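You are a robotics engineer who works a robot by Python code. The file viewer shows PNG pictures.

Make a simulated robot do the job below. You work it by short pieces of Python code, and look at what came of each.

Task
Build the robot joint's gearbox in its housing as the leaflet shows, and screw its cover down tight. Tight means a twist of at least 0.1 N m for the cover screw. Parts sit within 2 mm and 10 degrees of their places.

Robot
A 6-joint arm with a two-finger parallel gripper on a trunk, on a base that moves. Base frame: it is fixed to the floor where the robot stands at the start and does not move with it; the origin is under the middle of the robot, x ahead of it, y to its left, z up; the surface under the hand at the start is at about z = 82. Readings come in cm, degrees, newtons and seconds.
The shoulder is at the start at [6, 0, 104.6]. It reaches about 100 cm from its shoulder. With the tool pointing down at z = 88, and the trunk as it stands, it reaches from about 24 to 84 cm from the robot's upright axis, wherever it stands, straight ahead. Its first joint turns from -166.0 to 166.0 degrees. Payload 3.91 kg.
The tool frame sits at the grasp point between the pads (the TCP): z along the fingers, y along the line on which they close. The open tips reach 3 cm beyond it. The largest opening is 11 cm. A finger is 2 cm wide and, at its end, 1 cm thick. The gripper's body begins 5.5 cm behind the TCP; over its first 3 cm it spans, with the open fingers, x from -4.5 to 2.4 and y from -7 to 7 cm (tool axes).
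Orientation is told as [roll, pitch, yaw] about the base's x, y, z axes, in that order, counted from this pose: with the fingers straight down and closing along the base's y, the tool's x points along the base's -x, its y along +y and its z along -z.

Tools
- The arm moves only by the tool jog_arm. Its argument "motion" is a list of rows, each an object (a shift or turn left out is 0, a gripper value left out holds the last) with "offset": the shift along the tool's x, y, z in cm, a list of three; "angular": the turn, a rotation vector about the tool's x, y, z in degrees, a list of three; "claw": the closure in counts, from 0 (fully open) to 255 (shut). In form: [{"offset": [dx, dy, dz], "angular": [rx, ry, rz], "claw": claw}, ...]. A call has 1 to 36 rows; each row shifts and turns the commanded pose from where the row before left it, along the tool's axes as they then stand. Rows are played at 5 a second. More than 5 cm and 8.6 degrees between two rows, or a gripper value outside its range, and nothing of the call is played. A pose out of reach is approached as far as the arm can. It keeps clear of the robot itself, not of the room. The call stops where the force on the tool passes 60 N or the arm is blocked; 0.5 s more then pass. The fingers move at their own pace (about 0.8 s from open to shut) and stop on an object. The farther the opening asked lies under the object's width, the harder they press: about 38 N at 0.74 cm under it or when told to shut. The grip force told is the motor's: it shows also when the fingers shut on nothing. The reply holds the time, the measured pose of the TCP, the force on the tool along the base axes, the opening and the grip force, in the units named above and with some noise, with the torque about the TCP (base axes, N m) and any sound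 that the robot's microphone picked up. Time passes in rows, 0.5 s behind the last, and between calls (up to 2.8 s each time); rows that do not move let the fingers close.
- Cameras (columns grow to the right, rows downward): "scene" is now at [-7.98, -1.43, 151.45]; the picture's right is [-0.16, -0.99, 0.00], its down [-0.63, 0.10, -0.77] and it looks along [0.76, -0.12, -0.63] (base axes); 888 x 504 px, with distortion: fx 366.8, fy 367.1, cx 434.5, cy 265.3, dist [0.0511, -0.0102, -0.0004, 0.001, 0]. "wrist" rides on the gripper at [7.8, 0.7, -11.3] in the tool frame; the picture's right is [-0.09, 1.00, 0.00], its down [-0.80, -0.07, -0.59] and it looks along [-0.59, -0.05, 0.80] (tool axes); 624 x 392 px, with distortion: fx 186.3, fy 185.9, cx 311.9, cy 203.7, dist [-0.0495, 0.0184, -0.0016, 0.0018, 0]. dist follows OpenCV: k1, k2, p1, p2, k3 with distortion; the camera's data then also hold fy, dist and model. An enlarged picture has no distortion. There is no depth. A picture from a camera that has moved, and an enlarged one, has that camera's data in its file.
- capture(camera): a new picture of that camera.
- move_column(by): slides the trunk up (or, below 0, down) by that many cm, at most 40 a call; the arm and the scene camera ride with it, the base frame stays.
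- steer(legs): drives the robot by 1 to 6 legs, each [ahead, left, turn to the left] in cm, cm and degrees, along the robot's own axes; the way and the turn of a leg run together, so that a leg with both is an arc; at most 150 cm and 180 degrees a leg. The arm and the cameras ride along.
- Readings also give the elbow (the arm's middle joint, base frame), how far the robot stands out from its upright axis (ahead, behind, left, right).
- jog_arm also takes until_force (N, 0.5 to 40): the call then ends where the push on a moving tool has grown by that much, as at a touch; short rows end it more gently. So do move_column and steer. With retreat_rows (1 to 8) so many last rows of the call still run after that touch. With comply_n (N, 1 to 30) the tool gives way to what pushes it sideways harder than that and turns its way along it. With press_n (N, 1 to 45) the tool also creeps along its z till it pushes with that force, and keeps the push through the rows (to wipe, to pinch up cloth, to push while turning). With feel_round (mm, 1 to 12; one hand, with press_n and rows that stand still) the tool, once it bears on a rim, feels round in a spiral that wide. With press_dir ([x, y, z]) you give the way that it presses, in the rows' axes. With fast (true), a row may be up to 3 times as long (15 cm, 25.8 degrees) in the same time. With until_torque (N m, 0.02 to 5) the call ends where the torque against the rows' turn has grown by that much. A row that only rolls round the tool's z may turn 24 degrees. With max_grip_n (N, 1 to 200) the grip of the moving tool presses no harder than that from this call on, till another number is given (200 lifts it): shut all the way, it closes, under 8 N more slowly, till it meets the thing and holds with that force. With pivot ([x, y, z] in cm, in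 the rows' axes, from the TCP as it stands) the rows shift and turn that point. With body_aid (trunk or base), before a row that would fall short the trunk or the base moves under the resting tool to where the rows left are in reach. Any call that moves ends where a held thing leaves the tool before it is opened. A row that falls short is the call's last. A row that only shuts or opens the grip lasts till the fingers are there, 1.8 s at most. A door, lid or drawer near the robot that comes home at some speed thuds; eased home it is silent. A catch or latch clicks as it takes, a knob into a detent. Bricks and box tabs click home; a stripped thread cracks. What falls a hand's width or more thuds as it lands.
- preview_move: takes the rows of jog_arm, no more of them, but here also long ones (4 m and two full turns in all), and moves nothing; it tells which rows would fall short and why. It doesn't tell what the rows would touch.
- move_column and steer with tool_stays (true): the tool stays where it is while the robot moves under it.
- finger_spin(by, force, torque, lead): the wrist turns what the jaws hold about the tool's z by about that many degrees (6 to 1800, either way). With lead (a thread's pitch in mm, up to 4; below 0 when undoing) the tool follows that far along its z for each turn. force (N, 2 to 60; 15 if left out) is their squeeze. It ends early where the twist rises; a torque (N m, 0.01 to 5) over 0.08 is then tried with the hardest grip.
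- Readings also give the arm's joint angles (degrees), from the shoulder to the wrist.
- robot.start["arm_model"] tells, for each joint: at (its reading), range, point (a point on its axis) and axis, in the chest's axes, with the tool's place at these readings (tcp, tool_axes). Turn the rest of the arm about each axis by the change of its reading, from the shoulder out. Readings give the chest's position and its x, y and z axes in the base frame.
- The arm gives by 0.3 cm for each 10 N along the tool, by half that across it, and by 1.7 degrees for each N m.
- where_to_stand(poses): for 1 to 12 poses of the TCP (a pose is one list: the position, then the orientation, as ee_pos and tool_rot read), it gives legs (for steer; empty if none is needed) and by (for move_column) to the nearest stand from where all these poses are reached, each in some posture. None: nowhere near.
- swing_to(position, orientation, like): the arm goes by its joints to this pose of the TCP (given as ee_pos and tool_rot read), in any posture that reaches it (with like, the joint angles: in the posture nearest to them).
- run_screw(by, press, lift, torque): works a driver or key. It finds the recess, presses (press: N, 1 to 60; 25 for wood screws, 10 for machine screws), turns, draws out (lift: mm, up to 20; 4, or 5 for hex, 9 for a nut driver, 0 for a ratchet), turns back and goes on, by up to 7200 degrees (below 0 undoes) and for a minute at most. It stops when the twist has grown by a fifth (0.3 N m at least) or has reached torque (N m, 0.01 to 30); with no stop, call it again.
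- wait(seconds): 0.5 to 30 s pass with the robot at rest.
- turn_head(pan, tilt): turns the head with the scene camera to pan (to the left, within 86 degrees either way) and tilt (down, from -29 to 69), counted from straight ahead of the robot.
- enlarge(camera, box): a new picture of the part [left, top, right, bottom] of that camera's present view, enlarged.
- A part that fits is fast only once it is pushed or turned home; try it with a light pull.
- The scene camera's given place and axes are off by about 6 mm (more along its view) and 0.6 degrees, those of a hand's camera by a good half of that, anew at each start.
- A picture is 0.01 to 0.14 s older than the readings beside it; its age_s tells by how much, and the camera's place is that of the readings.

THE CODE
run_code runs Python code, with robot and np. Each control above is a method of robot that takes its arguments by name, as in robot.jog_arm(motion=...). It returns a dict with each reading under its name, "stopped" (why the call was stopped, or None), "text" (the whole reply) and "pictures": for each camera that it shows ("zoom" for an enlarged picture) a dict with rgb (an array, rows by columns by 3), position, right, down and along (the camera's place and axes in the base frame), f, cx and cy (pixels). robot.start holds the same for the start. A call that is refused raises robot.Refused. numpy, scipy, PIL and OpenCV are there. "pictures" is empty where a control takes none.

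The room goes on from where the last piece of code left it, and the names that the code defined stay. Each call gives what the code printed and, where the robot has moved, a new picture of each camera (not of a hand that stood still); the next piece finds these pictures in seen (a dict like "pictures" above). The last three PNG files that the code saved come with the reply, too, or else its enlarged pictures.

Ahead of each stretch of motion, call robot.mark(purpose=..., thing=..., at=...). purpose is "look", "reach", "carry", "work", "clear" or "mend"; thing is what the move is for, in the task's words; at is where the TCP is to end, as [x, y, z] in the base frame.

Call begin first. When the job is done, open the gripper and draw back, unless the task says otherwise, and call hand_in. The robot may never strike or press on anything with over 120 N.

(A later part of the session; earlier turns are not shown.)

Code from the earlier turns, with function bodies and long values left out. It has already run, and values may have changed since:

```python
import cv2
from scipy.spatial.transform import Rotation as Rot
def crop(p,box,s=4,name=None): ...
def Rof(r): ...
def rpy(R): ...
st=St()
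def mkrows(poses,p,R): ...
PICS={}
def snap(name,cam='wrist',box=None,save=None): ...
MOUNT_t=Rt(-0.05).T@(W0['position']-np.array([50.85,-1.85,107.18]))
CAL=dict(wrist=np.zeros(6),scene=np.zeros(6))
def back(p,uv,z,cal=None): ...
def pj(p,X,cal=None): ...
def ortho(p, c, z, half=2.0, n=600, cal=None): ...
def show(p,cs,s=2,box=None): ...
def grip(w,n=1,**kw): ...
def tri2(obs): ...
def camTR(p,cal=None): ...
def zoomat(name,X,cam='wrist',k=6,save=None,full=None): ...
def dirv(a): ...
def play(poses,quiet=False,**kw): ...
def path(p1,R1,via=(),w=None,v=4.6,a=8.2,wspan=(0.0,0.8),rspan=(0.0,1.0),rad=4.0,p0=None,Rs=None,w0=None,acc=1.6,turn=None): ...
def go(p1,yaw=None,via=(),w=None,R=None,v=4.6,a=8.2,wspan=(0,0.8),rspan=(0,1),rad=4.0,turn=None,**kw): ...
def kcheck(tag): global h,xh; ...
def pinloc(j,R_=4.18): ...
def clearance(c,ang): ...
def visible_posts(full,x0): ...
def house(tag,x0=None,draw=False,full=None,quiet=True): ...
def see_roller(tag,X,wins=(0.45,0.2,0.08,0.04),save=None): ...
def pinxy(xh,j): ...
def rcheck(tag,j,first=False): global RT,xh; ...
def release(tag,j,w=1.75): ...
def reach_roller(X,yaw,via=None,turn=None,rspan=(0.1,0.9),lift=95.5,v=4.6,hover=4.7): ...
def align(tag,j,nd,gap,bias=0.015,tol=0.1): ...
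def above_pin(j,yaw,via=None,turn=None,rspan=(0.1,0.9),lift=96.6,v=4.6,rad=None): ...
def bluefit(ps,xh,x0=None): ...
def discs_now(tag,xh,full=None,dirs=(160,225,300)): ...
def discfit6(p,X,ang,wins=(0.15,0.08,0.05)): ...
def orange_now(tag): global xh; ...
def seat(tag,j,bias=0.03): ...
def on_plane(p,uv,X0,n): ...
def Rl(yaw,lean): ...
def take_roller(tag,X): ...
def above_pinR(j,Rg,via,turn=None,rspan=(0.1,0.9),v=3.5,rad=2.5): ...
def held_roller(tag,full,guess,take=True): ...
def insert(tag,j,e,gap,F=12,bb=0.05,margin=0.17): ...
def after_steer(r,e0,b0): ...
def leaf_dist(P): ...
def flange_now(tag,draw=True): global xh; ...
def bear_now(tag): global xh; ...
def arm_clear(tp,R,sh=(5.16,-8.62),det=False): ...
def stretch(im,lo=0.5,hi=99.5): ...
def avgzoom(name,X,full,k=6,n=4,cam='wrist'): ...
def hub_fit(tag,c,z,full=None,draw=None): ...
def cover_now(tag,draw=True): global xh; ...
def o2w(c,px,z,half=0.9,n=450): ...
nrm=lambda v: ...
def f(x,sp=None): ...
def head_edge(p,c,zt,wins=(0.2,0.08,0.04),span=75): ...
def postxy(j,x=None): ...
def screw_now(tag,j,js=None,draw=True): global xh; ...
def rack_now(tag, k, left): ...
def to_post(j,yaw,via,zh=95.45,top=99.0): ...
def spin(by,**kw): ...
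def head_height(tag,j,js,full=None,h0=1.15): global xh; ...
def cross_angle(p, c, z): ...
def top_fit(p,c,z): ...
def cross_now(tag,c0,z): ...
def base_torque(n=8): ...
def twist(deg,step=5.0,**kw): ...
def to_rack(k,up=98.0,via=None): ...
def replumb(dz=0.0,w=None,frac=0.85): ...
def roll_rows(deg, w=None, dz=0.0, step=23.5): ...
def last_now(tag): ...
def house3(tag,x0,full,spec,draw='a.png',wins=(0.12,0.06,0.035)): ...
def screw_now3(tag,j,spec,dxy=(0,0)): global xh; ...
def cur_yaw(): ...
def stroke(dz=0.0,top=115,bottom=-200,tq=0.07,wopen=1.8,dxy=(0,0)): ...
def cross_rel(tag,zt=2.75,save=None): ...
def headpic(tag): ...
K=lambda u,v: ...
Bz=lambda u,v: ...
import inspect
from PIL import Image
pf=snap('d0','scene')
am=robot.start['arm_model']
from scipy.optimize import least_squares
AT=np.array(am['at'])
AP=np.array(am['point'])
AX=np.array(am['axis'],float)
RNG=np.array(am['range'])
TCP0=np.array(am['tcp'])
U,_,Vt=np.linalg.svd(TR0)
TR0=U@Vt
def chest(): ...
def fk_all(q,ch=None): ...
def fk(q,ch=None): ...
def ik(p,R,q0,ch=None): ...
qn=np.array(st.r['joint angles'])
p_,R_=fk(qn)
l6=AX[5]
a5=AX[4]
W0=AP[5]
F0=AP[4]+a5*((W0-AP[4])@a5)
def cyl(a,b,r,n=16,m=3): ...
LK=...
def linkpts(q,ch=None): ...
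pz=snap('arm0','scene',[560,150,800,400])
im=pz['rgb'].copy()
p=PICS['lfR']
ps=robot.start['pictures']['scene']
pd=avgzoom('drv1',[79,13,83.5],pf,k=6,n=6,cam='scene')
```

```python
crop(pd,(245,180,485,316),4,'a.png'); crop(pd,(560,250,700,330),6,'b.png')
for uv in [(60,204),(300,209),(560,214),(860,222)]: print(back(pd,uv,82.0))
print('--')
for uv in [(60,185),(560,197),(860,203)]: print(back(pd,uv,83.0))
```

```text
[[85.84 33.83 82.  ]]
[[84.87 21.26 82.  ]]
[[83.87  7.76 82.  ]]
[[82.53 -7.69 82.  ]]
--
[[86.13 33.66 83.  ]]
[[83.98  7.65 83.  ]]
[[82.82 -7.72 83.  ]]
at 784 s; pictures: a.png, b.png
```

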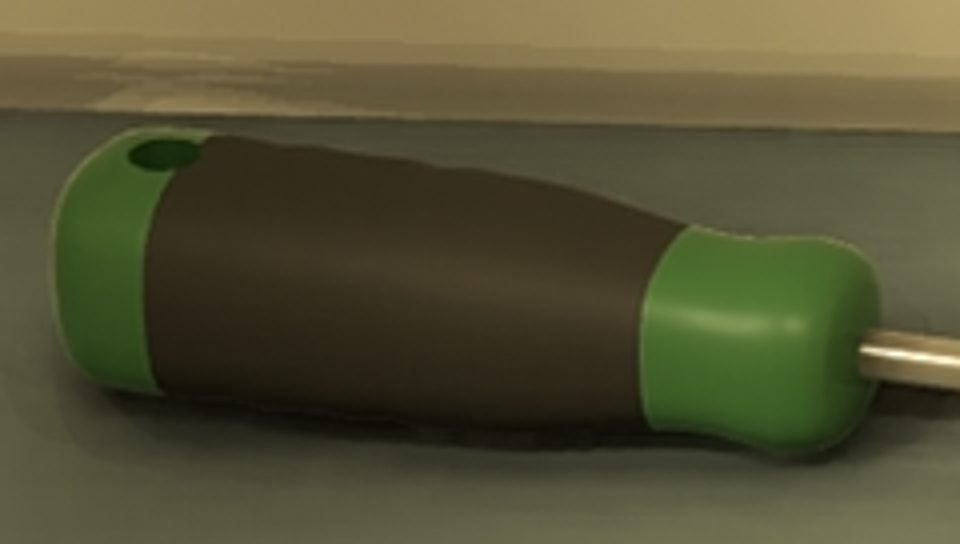

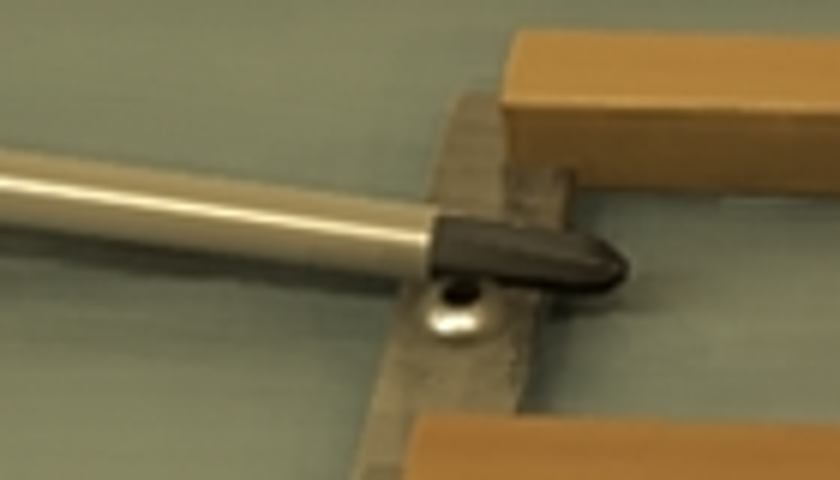

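```python
def cp(u,v): return (245+(u+.5)/4-.5,180+(v+.5)/4-.5)
for nm,uv,z in [('butt',cp(150,260),83.75),('fat',cp(440,295),83.63),('neck',cp(715,337),83.42),('bulb',cp(795,345),83.37),('root',cp(865,353),83.3),('blk',(560+432/6,250+243/6),82.8),('tip',(560+628/6,250+268/6),82.7)]:
    print(nm,back(pd,uv,z)[0])
def seg_dist(P,A,u,l,su,sl):
    D=P-A; s=np.clip(D@u,0,su); t=np.clip(D@l,0,sl); return np.linalg.norm(D-s[:,None]*u-t[:,None]*l,axis=1).min()
GA=np.array([62.0,27.6,82]); GB=np.array([77.75,26.3,107.6]); gu=(GB-GA)/np.linalg.norm(GB-GA); gl=np.r_[dirv(85.5),0]
def gleaf(P): return seg_dist(P,GA,gu,gl,np.linalg.norm(GB-GA),42)
wn=np.r_[dirv(175.1),0]; WP=np.array([84.36,14.4,82])
def wall(P): return ((P-WP)@wn).min()
BODY=np.array([[x,y,z] for x in(-2.6,2.6) for y in(-5.8,0,5.8) for z in(-5.5,-8,-11)]+[[-4.5,y,z] for y in(-2,2) for z in(-5.5,-10)],float)
CAMB=MOUNT_t+np.array([[x,y,z] for x in (-2,2.5) for y in (-2.2,2.2) for z in (-3,1.2)])
def allpts(p,R,q):
    d=linkpts(q); d['body']=BODY@R.T+p; d['cam']=CAMB@R.T+p; return d
def Rdrv(d,phi):
    x=d/np.linalg.norm(d); z=np.array([0,0,-1.])-x*(-x[2]); z/=np.linalg.norm(z); y=np.cross(z,x)
    s=np.sign(y[0]); z=z*np.cos(np.radians(phi))+s*y*np.sin(np.radians(phi)); return np.c_[x,np.cross(z,x),z]
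dd=np.array([-0.15,-0.987,-0.059]); G=np.array([78.6,13.9,83.42])
for phi in (7,9,12):
    R=Rdrv(dd,phi); p=G-R[:,2]*2.35
    q,e=ik(p,R,[-15,60,0,40,0,70,-57]); A=allpts(p,R,q)
    print(phi,p,rpy(R),q,round(e,3),{k:(round(gleaf(v),1),round(wall(v),1)) for k,v in A.items()})
def Rlev(psi):
    x=np.array([0,0,-1.]); z=np.r_[dirv(psi),0]; return np.c_[x,np.cross(z,x),z]
TIP=np.array([12.2,0,2.35])
SC=np.array([[46.45,-44.07],[38.68,-40.06],[34.68,-47.87],[42.45,-51.95]])
oc=camTR(pf)[0]
def occl(q,p,R,X):
    T=fk_all(q); segs=[]
    tf=lambda i,a:T[i][0]@a+T[i][1]
    segs=[(tf(1,AP[1]+l6*3),tf(1,AP[3]+l6*3),7.0),(tf(3,AP[3]-l6*7),tf(3,AP[3]+l6*7),7.0),(tf(4,AP[4]),tf(4,F0),4.5),(tf(5,W0+l6*7),tf(5,W0-l6*1),4.2),(tf(5,W0),p-R[:,2]*9,4.2),(p+R@[0,3.5,-8],p+R@[0,-3.5,-8],3.6),(p+R@[8,0,-12],p+R@[3,0,-14],2.8)]
    L=oc+(X-oc)*np.linspace(0,0.97,150)[:,None]; out=[]
    for a,b,r in segs:
        t=np.clip((L-a)@(b-a)/((b-a)@(b-a)),0,1); out.append(np.linalg.norm(L-a-t[:,None]*(b-a),axis=1).min()-r)
    return round(min(out),1),int(np.argmin(out))
for j in range(4):
    q0=np.array([45,20,0,135,0,-65,0.])
    for psi in (-10,-30,-50,-70,-90,-110,-130,-150):
        R=Rlev(psi); X=np.r_[SC[j],91.0]; p=X-R@TIP
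        q,e=ik(p,R,q0); q0=q; A=allpts(p,R,q)
        print(j,psi,q.round(0),round(e,2),'leaf',round(min(leaf_dist(v) for v in A.values()),1),'minz',round(min(v[:,2].min() for k,v in A.items() if k!='cam'),1),'occ',occl(q,p,R,X))
```

```text
butt [79.59 20.8  83.75]
fat [78.89 17.14 83.63]
neck [78.18 13.7  83.42]
bulb [78.04 12.71 83.37]
root [77.93 11.85 83.3 ]
blk [76.44  3.42 82.8 ]
tip [76.17  1.83 82.7 ]
7 [78.3  13.81 85.75] [-7.   -3.38 81.36] [-22.48  74.71   0.    31.41  -0.88  66.16 -58.38] 0.0 {'j6': (np.float64(1.6), np.float64(6.3)), 'j7': (np.float64(7.9), np.float64(2.3)), 'fore': (np.float64(5.6), np.float64(9.2)), 'body': (np.float64(9.7), np.float64(0.8)), 'cam': (np.float64(18.7), np.float64(6.1))}
9 [78.22 13.82 85.74] [-9.   -3.38 81.36] [-22.8   73.67   0.    34.15  -2.13  62.78 -57.48] 0.0 {'j6': (np.float64(1.8), np.float64(7.1)), 'j7': (np.float64(7.7), np.float64(3.0)), 'fore': (np.float64(6.1), np.float64(10.0)), 'body': (np.float64(9.5), np.float64(1.1)), 'cam': (np.float64(18.6), np.float64(6.6))}
12 [78.1  13.84 85.71] [-12.    -3.38  81.36] [-23.29  72.27   0.    38.05  -4.21  57.81 -55.85] 0.0 {'j6': (np.float64(2.3), np.float64(8.4)), 'j7': (np.float64(7.5), np.float64(4.2)), 'fore': (np.float64(6.8), np.float64(11.2)), 'body': (np.float64(9.3), np.float64(1.5)), 'cam': (np.float64(18.5), np.float64(7.2))}
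0 -10 [ 51.  46.   0. 120. -42. -79.  10.] 0.0 leaf 22.1 minz 96.8 occ (np.float64(-2.7), 2)
0 -30 [ 36.  44.   0. 122.  -6. -75.   2.] 0.0 leaf 19.9 minz 98.3 occ (np.float64(-3.6), 4)
0 -50 [ 23.  43.   0. 116.  29. -71. -10.] 0.0 leaf 17.2 minz 97.7 occ (np.float64(-2.0), 5)
0 -70 [ 17.  43.   0. 105.  58. -72. -26.] 0.0 leaf 14.2 minz 96.9 occ (np.float64(0.4), 5)
0 -90 [ 15.  46.   0.  92.  79. -80. -40.] 0.0 leaf 11.4 minz 96.6 occ (np.float64(3.9), 5)
0 -110 [ 16.  52.   0.  78.  93. -93. -50.] 0.0 leaf 7.5 minz 96.6 occ (np.float64(7.0), 5)
0 -130 [  19.   58.    0.   64.  101. -108.  -57.] 0.0 leaf 3.8 minz 96.7 occ (np.float64(8.0), 0)
0 -150 [  23.   64.    0.   49.  107. -124.  -62.] 0.0 leaf 0.1 minz 96.8 occ (np.float64(7.0), 0)
1 -10 [ 60.  44.   0. 132. -50. -87.   3.] 0.0 leaf 29.2 minz 97.9 occ (np.float64(-3.5), 0)
1 -30 [ 40.  43.   0. 135. -10. -88.   0.] 0.0 leaf 27.1 minz 98.5 occ (np.float64(-3.5), 4)
1 -50 [ 22.  42.   0. 130.  29. -82.  -4.] 0.0 leaf 24.5 minz 98.2 occ (np.float64(-3.1), 5)
1 -70 [ 13.  40.   0. 119.  58. -79. -18.] 0.0 leaf 21.7 minz 97.3 occ (np.float64(-0.2), 5)
1 -90 [ 12.  42.   0. 106.  80. -84. -31.] 0.0 leaf 18.7 minz 96.7 occ (np.float64(3.4), 5)
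1 -110 [ 14.  46.   0.  93.  95. -94. -40.] 0.0 leaf 15.2 minz 96.6 occ (np.float64(6.5), 5)
1 -130 [  18.   51.    0.   80.  105. -107.  -46.] 0.0 leaf 10.5 minz 96.6 occ (np.float64(7.7), 0)
1 -150 [  23.   56.    0.   68.  113. -120.  -49.] 0.0 leaf 4.3 minz 96.6 occ (np.float64(6.6), 0)
2 -10 [ 74.  45.   0. 123. -65. -85.  11.] 0.0 leaf 32.0 minz 96.6 occ (np.float64(-4.4), 0)
2 -30 [ 60.  44.   0. 130. -30. -84.   3.] 0.0 leaf 29.7 minz 97.9 occ (np.float64(-2.7), 5)
2 -50 [ 41.  42.   0. 128.   9. -81.  -1.] 0.0 leaf 26.9 minz 98.4 occ (np.float64(-2.7), 4)
2 -70 [ 29.  41.   0. 120.  43. -76. -13.] 0.0 leaf 24.0 minz 97.6 occ (np.float64(-1.8), 5)
2 -90 [ 24.  42.   0. 108.  68. -78. -28.] 0.0 leaf 20.3 minz 96.9 occ (np.float64(1.9), 5)
2 -110 [ 24.  45.   0.  95.  86. -87. -39.] 0.0 leaf 15.2 minz 96.6 occ (np.float64(5.3), 5)
2 -130 [  27.   50.    0.   82.   99. -100.  -47.] 0.0 leaf 10.0 minz 96.6 occ (np.float64(8.0), 5)
2 -150 [  31.   56.    0.   68.  107. -114.  -52.] 0.0 leaf 6.1 minz 96.6 occ (np.float64(8.5), 0)
3 -10 [ 64.  48.   0. 112. -56. -79.  16.] 0.0 leaf 25.0 minz 95.7 occ (np.float64(-3.4), 0)
3 -30 [ 52.  45.   0. 117. -22. -74.   6.] 0.0 leaf 22.7 minz 97.3 occ (np.float64(-1.8), 4)
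3 -50 [ 38.  44.   0. 115.  13. -69.  -5.] 0.0 leaf 19.9 minz 98.1 occ (np.float64(-2.0), 4)
3 -70 [ 29.  44.   0. 106.  45. -68. -21.] 0.0 leaf 17.0 minz 97.1 occ (np.float64(-0.8), 5)
3 -90 [ 25.  46.   0.  94.  70. -74. -37.] 0.0 leaf 13.3 minz 96.6 occ (np.float64(2.6), 5)
3 -110 [ 25.  51.   0.  80.  87. -86. -49.] 0.0 leaf 8.7 minz 96.6 occ (np.float64(6.0), 5)
3 -130 [  27.   57.    0.   65.   97. -101.  -57.] 0.0 leaf 4.2 minz 96.7 occ (np.float64(8.7), 5)
3 -150 [  30.   64.    0.   49.  103. -117.  -64.] 0.0 leaf 0.2 minz 96.9 occ (np.float64(8.7), 0)
at 784 s; pictures: none, as the robot has not moved
```

```python
robot.mark(purpose='clear',thing='cover screw',at=[42.0,-51.0,100.0])
r=grip(2.2)
r=go([42.0,-51.0,100.0],via=[[42.33,-52.0,97.5]],w=3.0,wspan=(0.4,1.0),v=3.0)
wf=snap('d1','wrist')
ims=[]
for j in range(4):
    X=np.r_[SC[j],91.28]; print(j,pj(wf,X))
    pz=avgzoom(f'd1_P{j}',X,wf,k=6,n=3)
    ims.append(np.asarray(ortho(pz,SC[j],91.28,half=1.0,n=400)))
Image.fromarray(np.hstack(ims)).save('a.png')
```

```text
t 784.6 pos [42.37, -52.0, 94.07] rot [-0.1, -0.3, 156.5] F [0.3, -0.7, 0.0] T [-0.01, -0.02, -0.01] w 2.23 g 0.0 stop 
    mean force: [0.22, 1.4, 0.31]
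    cmd [ 42.31 -52.02  94.18] [ -0.14  -0.38 156.2 ] err [ 0.06  0.02 -0.11]
t 785.6 pos [41.95, -50.92, 99.99] rot [-0.1, -0.4, 156.4] F [0.4, -0.3, -0.3] T [0.02, 0.04, 0.0] w 3.04 g 0.0 stop 
    cmd [ 42. -51. 100.] [ -0.14  -0.38 156.2 ] err [-0.05  0.08 -0.01]
0 [[231.   146.11]]
1 [[248.6  209.07]]
2 [[313.05 207.85]]
3 [[312.51 143.45]]
at 786 s; pictures: scene, wrist, a.png
```

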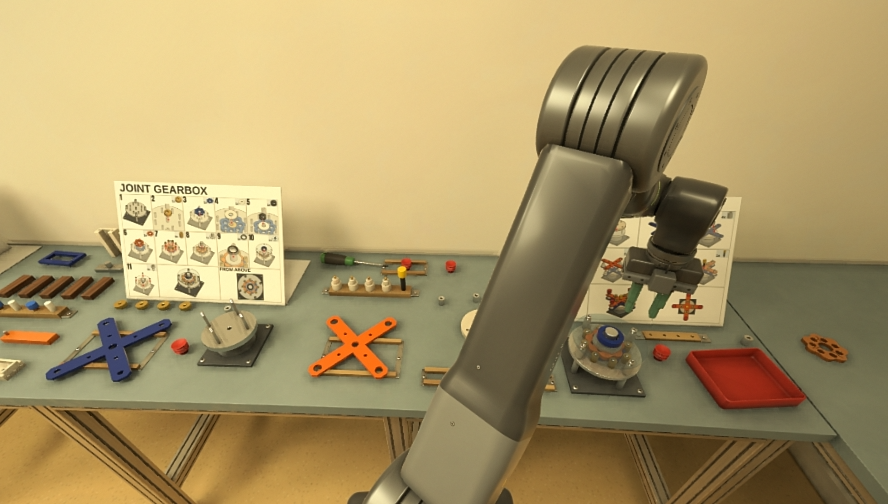

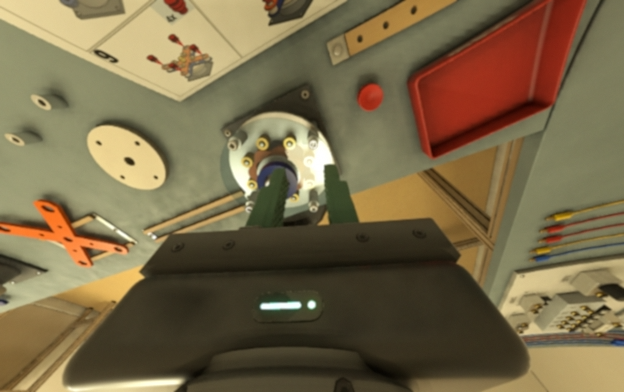

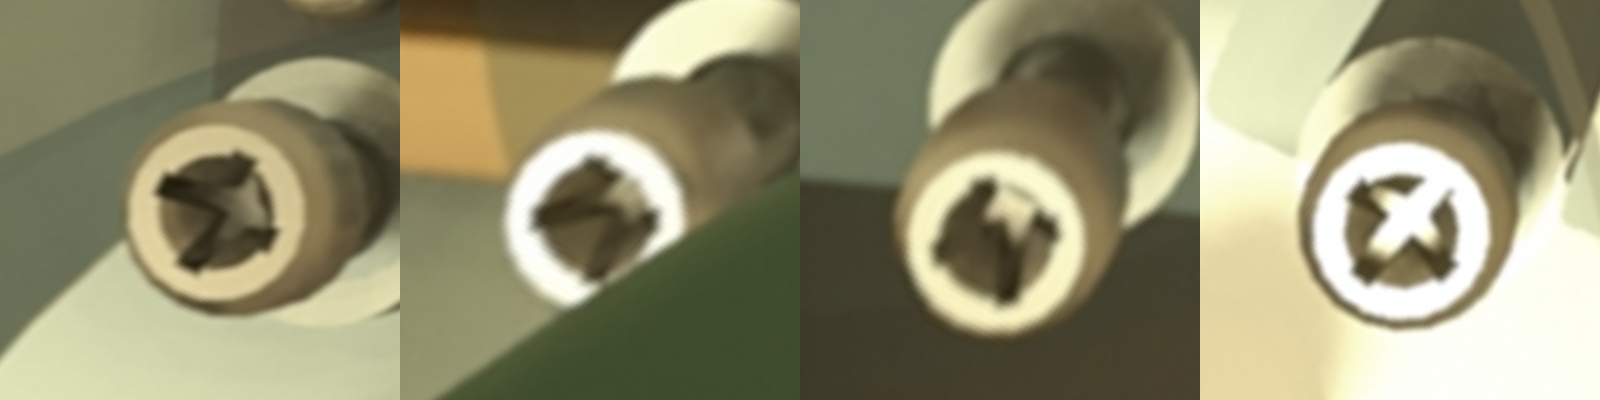

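```python
SC=np.array([[46.39,-44.155],[38.585,-40.04],[34.475,-47.855],[42.29,-51.965]])
CR=[cross_angle(PICS[f'd1_P{j}'],SC[j],91.28) for j in range(4)]; print(CR)
dd=np.array([76.17-79.59,1.83-20.8,82.7-83.75]); dd/=np.linalg.norm(dd); print(dd)
G=np.array([78.25,13.75,83.42]); RG=Rdrv(dd,8); PG=G-RG[:,2]*2.3
print(PG,rpy(RG))
def chkpath(poses,q0=None,extra=None,every=1):
    q=np.array(st.r['joint angles']) if q0 is None else q0; out=[]
    for i,(p,R,w) in enumerate(poses):
        qq,e=ik(p,R,q); dq=np.abs(qq-q).max(); q=qq; A=allpts(p,R,q)
        A['fing']=np.array([[x,y,3.2] for x in(-1,1) for y in(-3,3)])@R.T+p
        if extra is not None: A['drv']=extra@R.T+p
        P=np.concatenate(list(A.values()))
        lim=min(min(q[k]-RNG[k,0],RNG[k,1]-q[k]) for k in (0,1,3,4,5,6))
        if i%every==0 or i==len(poses)-1: print(i,p.round(1),q.round(0),'dq %.0f lim %.0f e %.2f gl %.1f sl %.1f wall %.1f minz %.1f'%(dq,lim,e,gleaf(P),leaf_dist(P),wall(P),P[:,2].min()))
    return q
pre=PG+np.array([-2.0,-2.0,9.0])
tn=(rpy(RG)[2]-156.2)%360
ps_=path(pre,RG,via=[[46,-30,104],[66,-2,104]],w=4.3,rad=14,turn=tn,rspan=(0.0,0.97),a=8.4)
print(len(ps_),tn); qe=chkpath(ps_,every=3)
ps2=path(PG,RG,via=[PG-RG[:,2]*3.5],p0=pre,Rs=RG,v=1.5); chkpath(ps2,qe)
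```

```text
[np.float64(62.7135921547103), np.float64(6.466804578150607), np.float64(11.846866805004442), np.float64(47.70391602800449)]
[-0.18 -0.98 -0.05]
[77.91 13.68 85.69] [-8.   -3.12 79.78]
38 283.580229100672
0 [ 42.1 -50.3 100.1] [ 42.  41.   0.  74.  -0.  66. 160.] dq 2 lim 12 e 0.00 gl 73.2 sl 15.0 wall 26.1 minz 96.9
3 [ 43.1 -45.  101.1] [ 36.  37.   0.  79.   0.  65. 143.] dq 6 lim 29 e 0.00 gl 68.7 sl 14.8 wall 25.3 minz 97.9
6 [ 44.4 -39.1 102.2] [ 30.  33.   0.  83.   0.  65. 125.] dq 6 lim 47 e 0.00 gl 63.2 sl 14.7 wall 24.5 minz 98.9
9 [ 46.3 -33.2 103. ] [ 22.  31.   0.  85.  -0.  66. 109.] dq 5 lim 49 e 0.00 gl 56.8 sl 13.9 wall 24.9 minz 99.7
12 [ 48.8 -27.6 103.6] [15. 30.  0. 86. -1. 67. 92.] dq 5 lim 48 e 0.00 gl 50.3 sl 14.4 wall 24.4 minz 100.3
15 [ 51.8 -22.2 103.9] [ 7. 31.  0. 84. -3. 68. 76.] dq 5 lim 47 e 0.00 gl 44.5 sl 17.1 wall 22.5 minz 100.5
18 [ 55.3 -17.  104. ] [ 0. 34.  0. 80. -4. 69. 59.] dq 6 lim 46 e 0.00 gl 38.4 sl 20.4 wall 19.7 minz 100.6
21 [ 58.9 -12.  104. ] [-6. 37.  0. 75. -5. 69. 41.] dq 6 lim 46 e 0.00 gl 32.8 sl 22.9 wall 17.3 minz 100.5
24 [ 62.5  -7.  103.4] [-11.  41.   0.  70.  -6.  69.  22.] dq 6 lim 46 e 0.00 gl 27.6 sl 25.9 wall 14.7 minz 99.9
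27 [ 66.   -2.  102.2] [-15.  45.   0.  64.  -7.  68.   2.] dq 7 lim 47 e 0.00 gl 22.7 sl 30.3 wall 12.4 minz 98.7
30 [ 69.4   2.7 100.3] [-18.  50.   0.  58.  -6.  67. -20.] dq 7 lim 48 e 0.00 gl 17.9 sl 34.4 wall 8.7 minz 96.7
33 [72.7  7.3 97.7] [-20.  56.   0.  50.  -4.  66. -43.] dq 8 lim 48 e 0.00 gl 13.1 sl 35.3 wall 5.5 minz 94.1
36 [75.6 11.2 95. ] [-22.  63.   0.  41.  -2.  68. -57.] dq 3 lim 39 e 0.00 gl 8.5 sl 38.4 wall 3.3 minz 91.4
37 [75.9 11.7 94.7] [-22.  64.   0.  40.  -2.  68. -57.] dq 1 lim 38 e 0.00 gl 7.9 sl 39.0 wall 3.0 minz 91.1
0 [76.2 12.1 93.5] [-22.  65.   0.  39.  -2.  67. -57.] dq 1 lim 37 e 0.00 gl 6.9 sl 39.4 wall 2.7 minz 89.8
1 [76.6 12.5 92.2] [-22.  67.   0.  38.  -2.  67. -57.] dq 1 lim 36 e 0.00 gl 5.9 sl 39.9 wall 2.4 minz 88.6
2 [76.9 12.9 90.9] [-23.  68.   0.  37.  -2.  66. -56.] dq 1 lim 35 e 0.00 gl 4.9 sl 40.3 wall 2.1 minz 87.3
3 [77.2 13.2 89.7] [-23.  70.   0.  36.  -2.  66. -56.] dq 1 lim 34 e 0.00 gl 4.0 sl 40.7 wall 1.9 minz 86.0
4 [77.5 13.5 88.4] [-23.  71.   0.  35.  -2.  65. -56.] dq 1 lim 33 e 0.00 gl 3.1 sl 41.1 wall 1.6 minz 84.7
5 [77.7 13.6 87. ] [-23.  72.   0.  35.  -2.  65. -56.] dq 1 lim 33 e 0.00 gl 2.3 sl 41.4 wall 1.4 minz 83.4
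6 [77.9 13.7 85.7] [-23.  74.   0.  34.  -2.  64. -56.] dq 1 lim 32 e 0.00 gl 1.8 sl 41.6 wall 1.2 minz 82.1
at 786 s; pictures: none, as the robot has not moved
```

```python
ps_=path(pre,RG,via=[[46,-30,104],[66,-2,104]],w=4.3,rad=14,turn=tn,a=8.65)
rows=mkrows(ps_,st.p,st.R); print(len(ps_),max(np.linalg.norm(r_['angular']) for r_ in rows))
assert max(np.linalg.norm(r_['angular']) for r_ in rows)<8.58
robot.mark(purpose='reach',thing='screwdriver',at=[float(x) for x in PG])
r=play(ps_); print(r['joint angles'],r['chest position'])
wf=snap('d2','wrist'); sf=snap('d2s','scene')
pz=avgzoom('d2h',G+np.array([0,0,0]),wf,k=3,n=3); Image.fromarray(pz['rgb']).save('a.png')
pz=avgzoom('d2t',[76.17,1.83,82.7],wf,k=8,n=4); Image.fromarray(pz['rgb']).save('b.png')
pz=zoomat('d2sz',[76,20,103],'scene',k=3,full=sf)
im=pz['rgb'].copy()
for (k,P),c in zip(linkpts(np.array(r['joint angles'])).items(),[(255,0,0),(0,255,0),(0,0,255)]):
    for u,v in pj(pz,P): cv2.circle(im,(int(u),int(v)),2,c,-1)
Image.fromarray(im).save('c.png')
```

```text
36 8.337119526463619
t 794.0 pos [75.72, 11.92, 94.44] rot [-8.2, -2.8, 80.1] F [-0.8, -0.3, 0.4] T [0.01, -0.04, 0.03] w 4.32 g 0.2 stop 
    cmd [75.91 11.68 94.69] [-8.   -3.12 79.78] err [-0.19  0.24 -0.25]
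[-22.0, 63.1, 0.0, 41.3, -2.2, 67.0, -57.2] [-0.53, -8.75, 104.5]
at 794 s; pictures: scene, wrist, a.png, b.png, c.png
```

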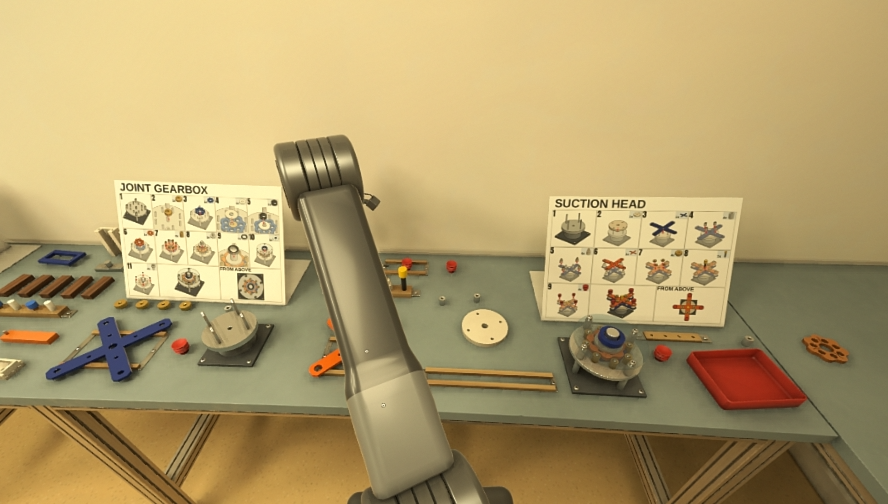

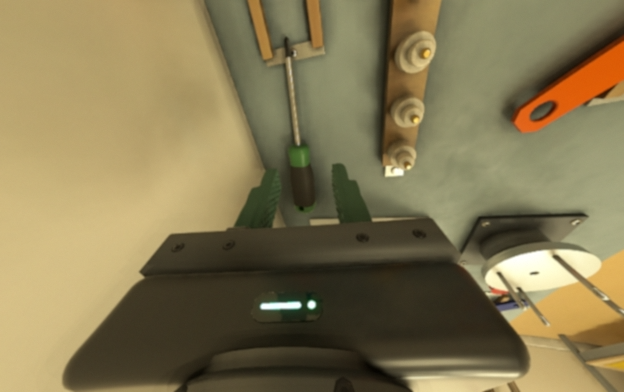

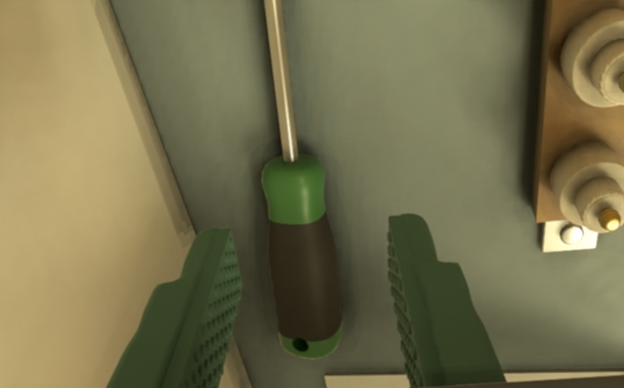

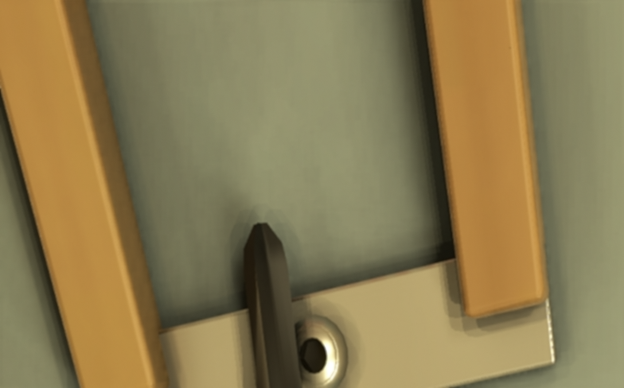

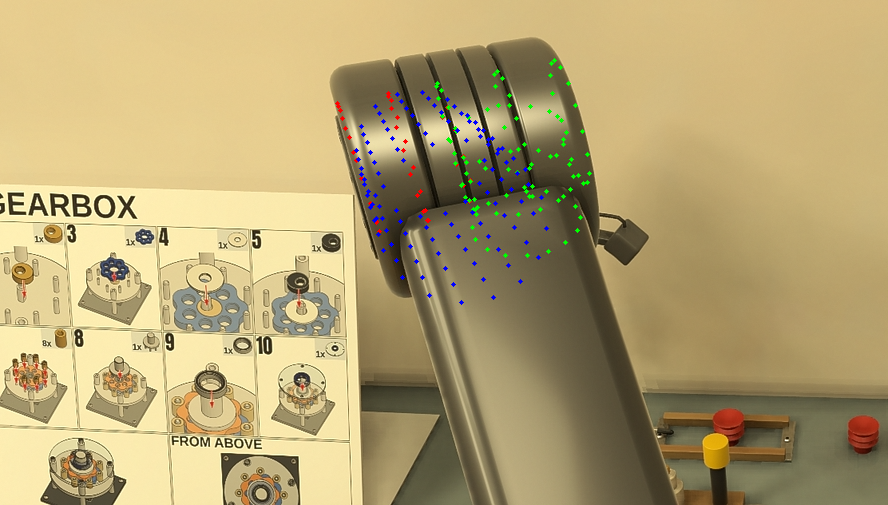

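```python
def asmeas(p):
    q=dict(p); q['cmdp']=p['ee'].copy(); q['cmdR']=p['Ree'].copy(); return q
ph,pt=PICS['d2h'],PICS['d2t']
for nm,f in (('cmd',lambda p:p),('meas',asmeas)):
    h,t=f(ph),f(pt)
    print(nm,'tip',tri2([(t,262,223),(pd,560+628/6,250+268/6)]))
    print('  root',tri2([(h,290.5,159),(pd,*cp(868,354))]))
    print('  hole',tri2([(h,300,345),(pd,*cp(165,155))]))
    print('  neck L/R',back(h,(267,212),83.42),back(h,(326,208),83.42),' bulb',back(h,(262,180),83.37),back(h,(325,178),83.37))
    print('  wall base',back(h,(113,0),82.0),back(h,(195,230),82.0),' top of strip',back(h,(97,0),83),back(h,(180,235),83))
pt2=avgzoom('d2t2',[76.3,2.4,82.7],wf,k=20,n=6)
stretch(Image.fromarray((np.clip(pt2['rgb']/110.,0,1)**0.8*255).astype(np.uint8))).save('a.png')
```

```text
cmd tip (array([76.94,  1.89, 82.1 ]), [0.043, 0.043])
  root (array([78.99, 12.14, 82.48]), [0.068, 0.068])
  hole (array([80.83, 20.84, 84.62]), [0.202, 0.202])
  neck L/R [[80.55 14.03 83.42]] [[77.83 14.38 83.42]]  bulb [[80.27 12.54 83.37]] [[77.51 13.02 83.37]]
  wall base [[84.07  4.79 82.  ]] [[85.15 14.9  82.  ]]  top of strip [[84.15  4.61 83.  ]] [[85.46 14.55 83.  ]]
meas tip (array([76.8 ,  1.98, 82.17]), [0.065, 0.065])
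  root (array([78.66, 12.1 , 82.75]), [0.106, 0.106])
  hole (array([80.4 , 20.66, 84.88]), [0.139, 0.139])
  neck L/R [[80.27 14.11 83.42]] [[77.58 14.43 83.42]]  bulb [[80.   12.63 83.37]] [[77.27 13.09 83.37]]
  wall base [[83.84  4.99 82.  ]] [[84.83 14.99 82.  ]]  top of strip [[83.92  4.82 83.  ]] [[85.12 14.65 83.  ]]
at 794 s; pictures: a.png
```

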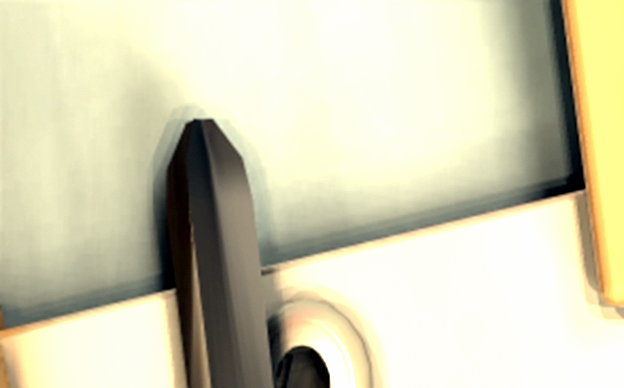

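```python
h,t=asmeas(ph),asmeas(pt)
Xt=back(t,(262,223),82.6)[0]; Xr=back(h,(290.5,159),83.3)[0]; Xh=back(h,(300,345),85.35)[0]; print(Xt,Xr,Xh,np.linalg.norm(Xr-Xt))
Xb=(back(h,(279,335),83.75)[0]+back(h,(342,325),83.75)[0])/2; print('butt',Xb)
DRV0=dict(tip=Xt,root=Xr,hole=Xh)
dd=Xt-Xb; print(np.degrees(np.arctan2(-dd[1],-dd[0])))
dd=np.r_[dirv(79.2+180),-0.057]; dd/=np.linalg.norm(dd)
G=np.array([78.88,14.05,83.42]); RG=Rdrv(dd,8); PG=G-RG[:,2]*2.3
err=np.array([-0.17,0.24,-0.25])
WP=np.array([84.85,14.4,82])
p1=PG-RG[:,2]*1.0-err
ps2=path(p1,RG,via=[p1-RG[:,2]*2.5],v=1.6); chkpath(ps2)
r=play(ps2,until_force=5)
wf=snap('d3','wrist'); pz=avgzoom('d3h',G,wf,k=3,n=3); Image.fromarray(pz['rgb']).save('a.png')
```

```text
[76.69  2.08 82.6 ] [78.5  12.02 83.3 ] [80.28 20.45 85.35] 10.121836015640636
butt [80.14 20.84 83.75]
79.55223565627527
0 [76.4 12.1 93.5] [-22.  65.   0.  39.  -2.  68. -57.] dq 3 lim 37 e 0.00 gl 6.6 sl 39.5 wall 3.0 minz 89.8
1 [77.  12.6 92.2] [-22.  67.   0.  37.  -2.  67. -57.] dq 2 lim 35 e 0.00 gl 5.5 sl 40.0 wall 2.5 minz 88.6
2 [77.5 13.  91. ] [-22.  69.   0.  36.  -2.  67. -57.] dq 2 lim 34 e 0.00 gl 4.4 sl 40.5 wall 2.1 minz 87.3
3 [77.9 13.3 89.7] [-22.  70.   0.  34.  -2.  67. -56.] dq 2 lim 32 e 0.00 gl 3.3 sl 41.0 wall 1.6 minz 86.0
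4 [78.3 13.6 88.3] [-22.  72.   0.  33.  -2.  67. -56.] dq 2 lim 31 e 0.00 gl 2.4 sl 41.4 wall 1.3 minz 84.7
5 [78.6 13.7 86.9] [-22.  73.   0.  32.  -2.  66. -56.] dq 1 lim 30 e 0.00 gl 1.7 sl 41.6 wall 1.0 minz 83.3
t 797.8 pos [78.4, 13.82, 86.55] rot [-8.2, -3.3, 79.6] F [-0.5, -0.4, -0.6] T [-0.02, 0.0, -0.03] w 4.32 g 0.2 stop 
    cmd [78.56 13.71 86.93] [-8.   -3.26 79.2 ] err [-0.16  0.11 -0.38]
at 798 s; pictures: scene, wrist, a.png
```

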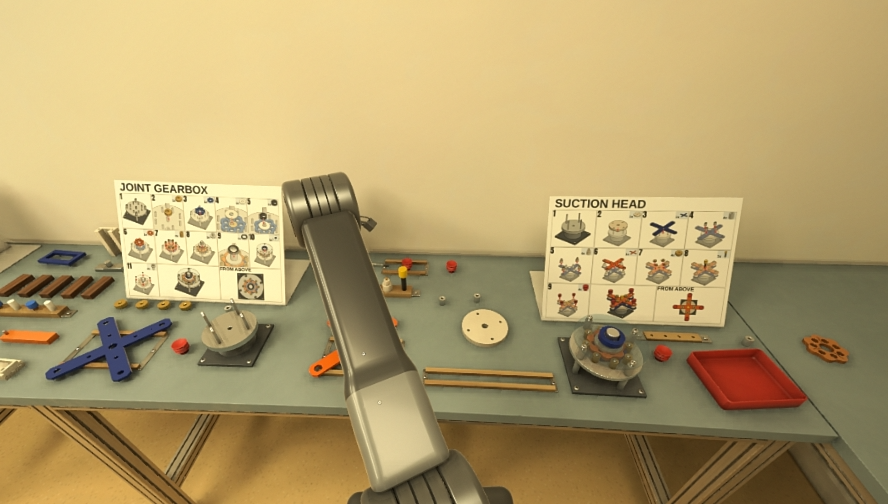

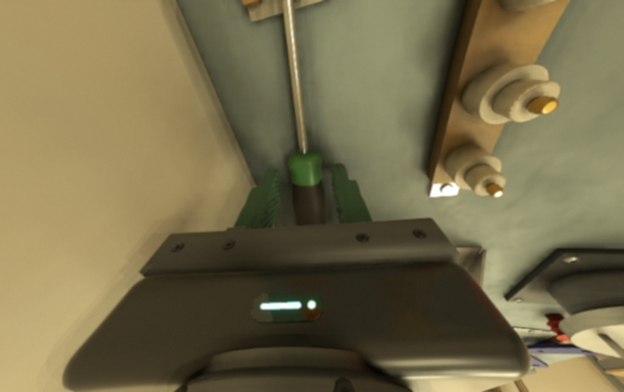

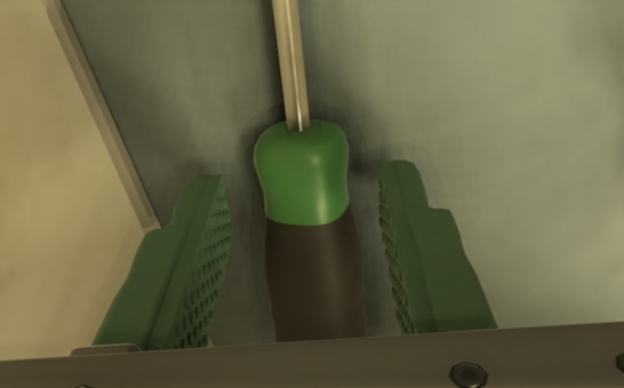

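```python
h=asmeas(PICS['d3h'])
def intool(p,X): return (np.atleast_2d(X)-p['ee'])@p['Ree']
for nm,uv,z in [('root',(298,130),83.45),('bulbL',(254,160),83.37),('bulbR',(349,152),83.37),('neckL',(265,205),83.42),('neckR',(348,195),83.42),('shaft top',(286,0),83.05)]:
    X=back(h,uv,z); print(nm,X,intool(h,X))
print('tri root',tri2([(h,298,130),(asmeas(ph),290.5,160)]))
tips=np.array([[x,y,3.2] for x in(-1,1) for y in(-3.1,-2.15,2.15,3.1)])@h['Ree'].T+h['ee']; print(tips[:,2])
```

```text
root [[78.42 11.87 83.45]] [[2.09 0.05 3.01]]
bulbL [[79.97 12.52 83.37]] [[ 1.18 -1.31  3.34]]
bulbR [[77.24 12.82 83.37]] [[1.38 1.39 2.94]]
neckL [[80.14 13.99 83.42]] [[-0.3  -1.21  3.36]]
neckR [[77.58 14.12 83.42]] [[0.03 1.3  2.98]]
shaft top [[77.86  8.81 83.05]] [[5.22 0.09 3.22]]
tri root (array([79.01, 12.64, 81.61]), [0.033, 0.033])
[83.89 83.75 83.14 83.   83.77 83.64 83.02 82.89]
at 798 s; pictures: none, as the robot has not moved
```

```python
p2=st.p+np.array([0.11,0.04,-0.80])
r=go(p2,v=0.4,until_force=3)
if not r['stopped']:
    r=grip(2.75); r=grip(0)
wf=snap('d4','wrist'); pz=avgzoom('d4h',G,wf,k=3,n=3); Image.fromarray(pz['rgb']).save('a.png')
PICK=dict(cmd=st.p.copy(),R=st.R.copy(),ee=np.array(r['ee_pos']),Ree=Rof(r),q=r['joint angles'])
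```

```text
t 798.8 pos [78.29, 13.99, 85.95] rot [-8.2, -3.3, 79.6] F [-0.2, -0.5, 0.3] T [0.06, -0.02, 0.0] w 4.32 g 0.0 stop 
    cmd [78.67 13.75 86.13] [-8.   -3.26 79.2 ] err [-0.38  0.24 -0.18]
t 799.4 pos [78.3, 13.97, 85.95] rot [-8.1, -3.0, 79.6] F [0.2, 0.0, 0.8] T [0.02, -0.02, -0.01] w 2.78 g 3.2 stop 
    mean force: [-0.09, -0.03, 0.27]
    cmd [78.67 13.75 86.13] [-8.   -3.26 79.2 ] err [-0.37  0.22 -0.18]
t 799.9 pos [78.29, 14.03, 85.95] rot [-8.0, -3.0, 79.6] F [0.2, 0.4, -0.5] T [-0.03, 0.0, 0.0] w 2.76 g 37.7 stop 
    mean force: [0.93, -0.23, 0.49]
    cmd [78.67 13.75 86.13] [-8.   -3.26 79.2 ] err [-0.38  0.28 -0.18]
at 800 s; pictures: scene, wrist, a.png
```

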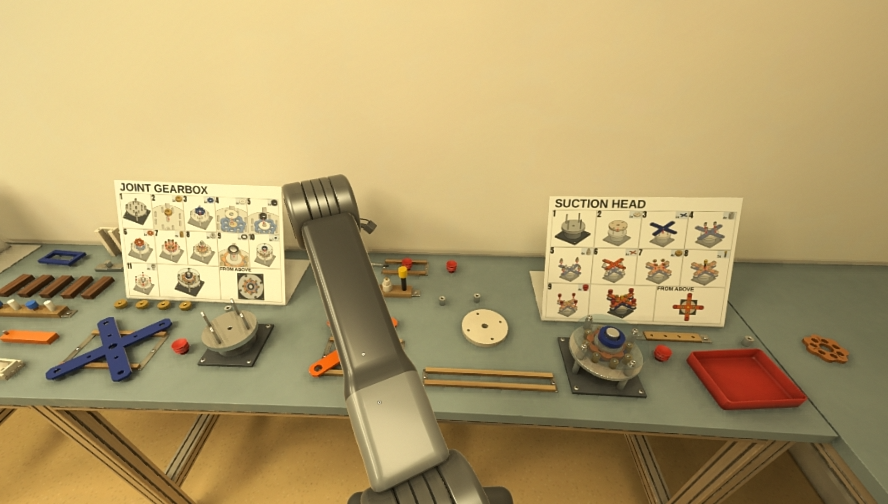

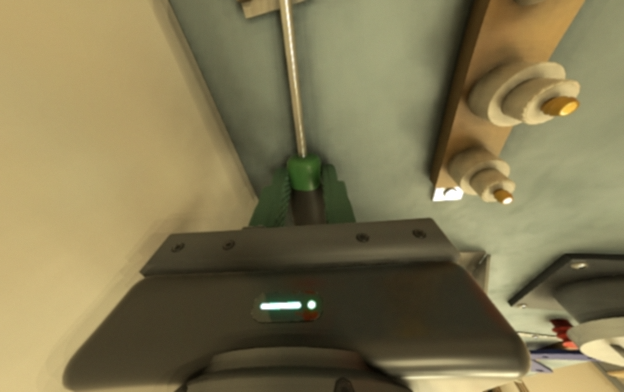

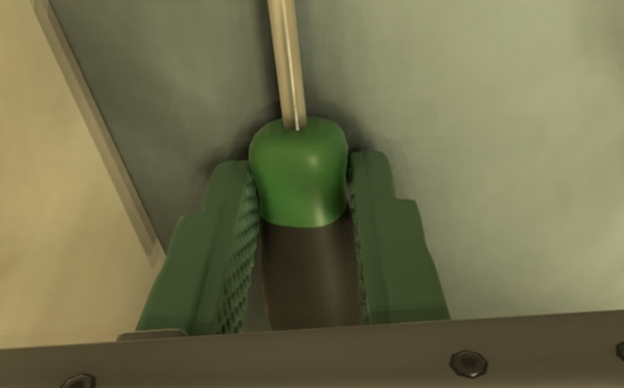

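```python
r=grip(3.1)
r=go(st.p+np.array([0.10,0.0,-0.36]),v=0.2,until_force=2.5)
print(r['stopped'])
```

```text
t 800.5 pos [78.28, 14.0, 85.93] rot [-8.0, -3.1, 79.6] F [0.4, 0.0, 1.3] T [0.01, -0.01, 0.0] w 3.12 g 0.1 stop 
    mean force: [0.43, 0.13, 0.52]
    cmd [78.67 13.75 86.13] [-8.   -3.26 79.2 ] err [-0.39  0.25 -0.2 ]
t 801.4 pos [78.47, 13.92, 85.44] rot [-8.0, -3.1, 79.6] F [-0.4, -0.5, -0.6] T [0.03, 0.03, 0.0] w 3.12 g 0.0 stop 
    cmd [78.77 13.75 85.77] [-8.   -3.26 79.2 ] err [-0.3   0.17 -0.33]
None
at 801 s; pictures: scene, wrist
```

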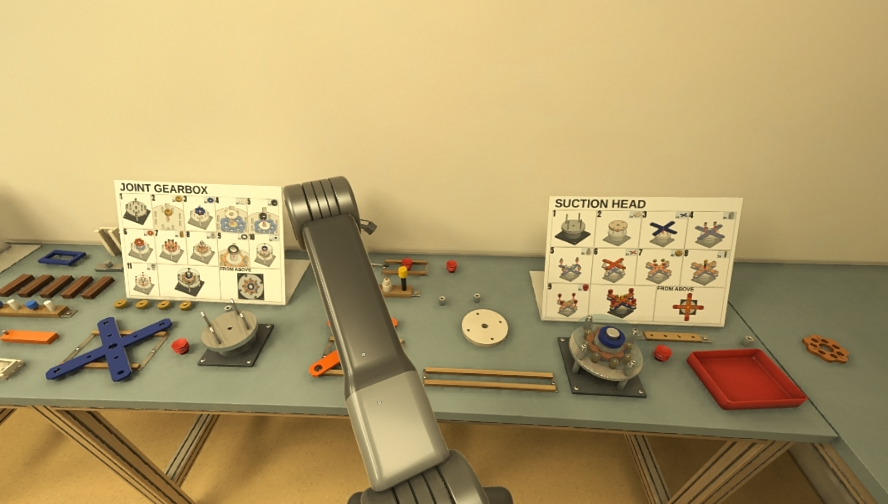

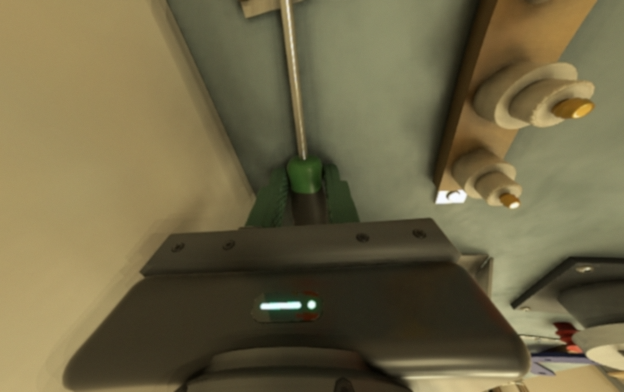

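```python
r=grip(2.7); r=grip(0)
wf=snap('d5','wrist'); pz=avgzoom('d5h',G,wf,k=3,n=3); Image.fromarray(pz['rgb']).save('a.png')
pz=snap('d5t','wrist',[230,0,386,98])
PICK=dict(cmd=st.p.copy(),R=st.R.copy(),ee=np.array(r['ee_pos']),Ree=Rof(r),q=r['joint angles'])
h=asmeas(PICS['d5h'])
print(intool(h,DRV0['tip']),intool(h,DRV0['root']),intool(h,G), PICK['Ree'].T@np.array([0,0,1.]))
```

```text
t 802.5 pos [78.51, 13.89, 85.4] rot [-8.3, -2.9, 79.7] F [-0.5, -0.5, 0.6] T [-0.02, -0.02, 0.01] w 2.77 g 4.6 stop 
    mean force: [-0.02, 0.08, -0.02]
    cmd [78.77 13.75 85.77] [-8.   -3.26 79.2 ] err [-0.26  0.14 -0.37]
t 803.1 pos [78.52, 13.97, 85.41] rot [-8.1, -2.7, 79.6] F [0.0, 0.3, 0.2] T [0.0, 0.02, 0.03] w 2.7 g 35.2 stop 
    mean force: [0.43, -0.29, -0.11]
    cmd [78.77 13.75 85.77] [-8.   -3.26 79.2 ] err [-0.25  0.22 -0.36]
[[12.14 -0.02  2.27]] [[ 2.02 -0.05  2.04]] [[-0.05 -0.06  2.02]] [-0.05 -0.14 -0.99]
at 803 s; pictures: scene, wrist, a.png
```

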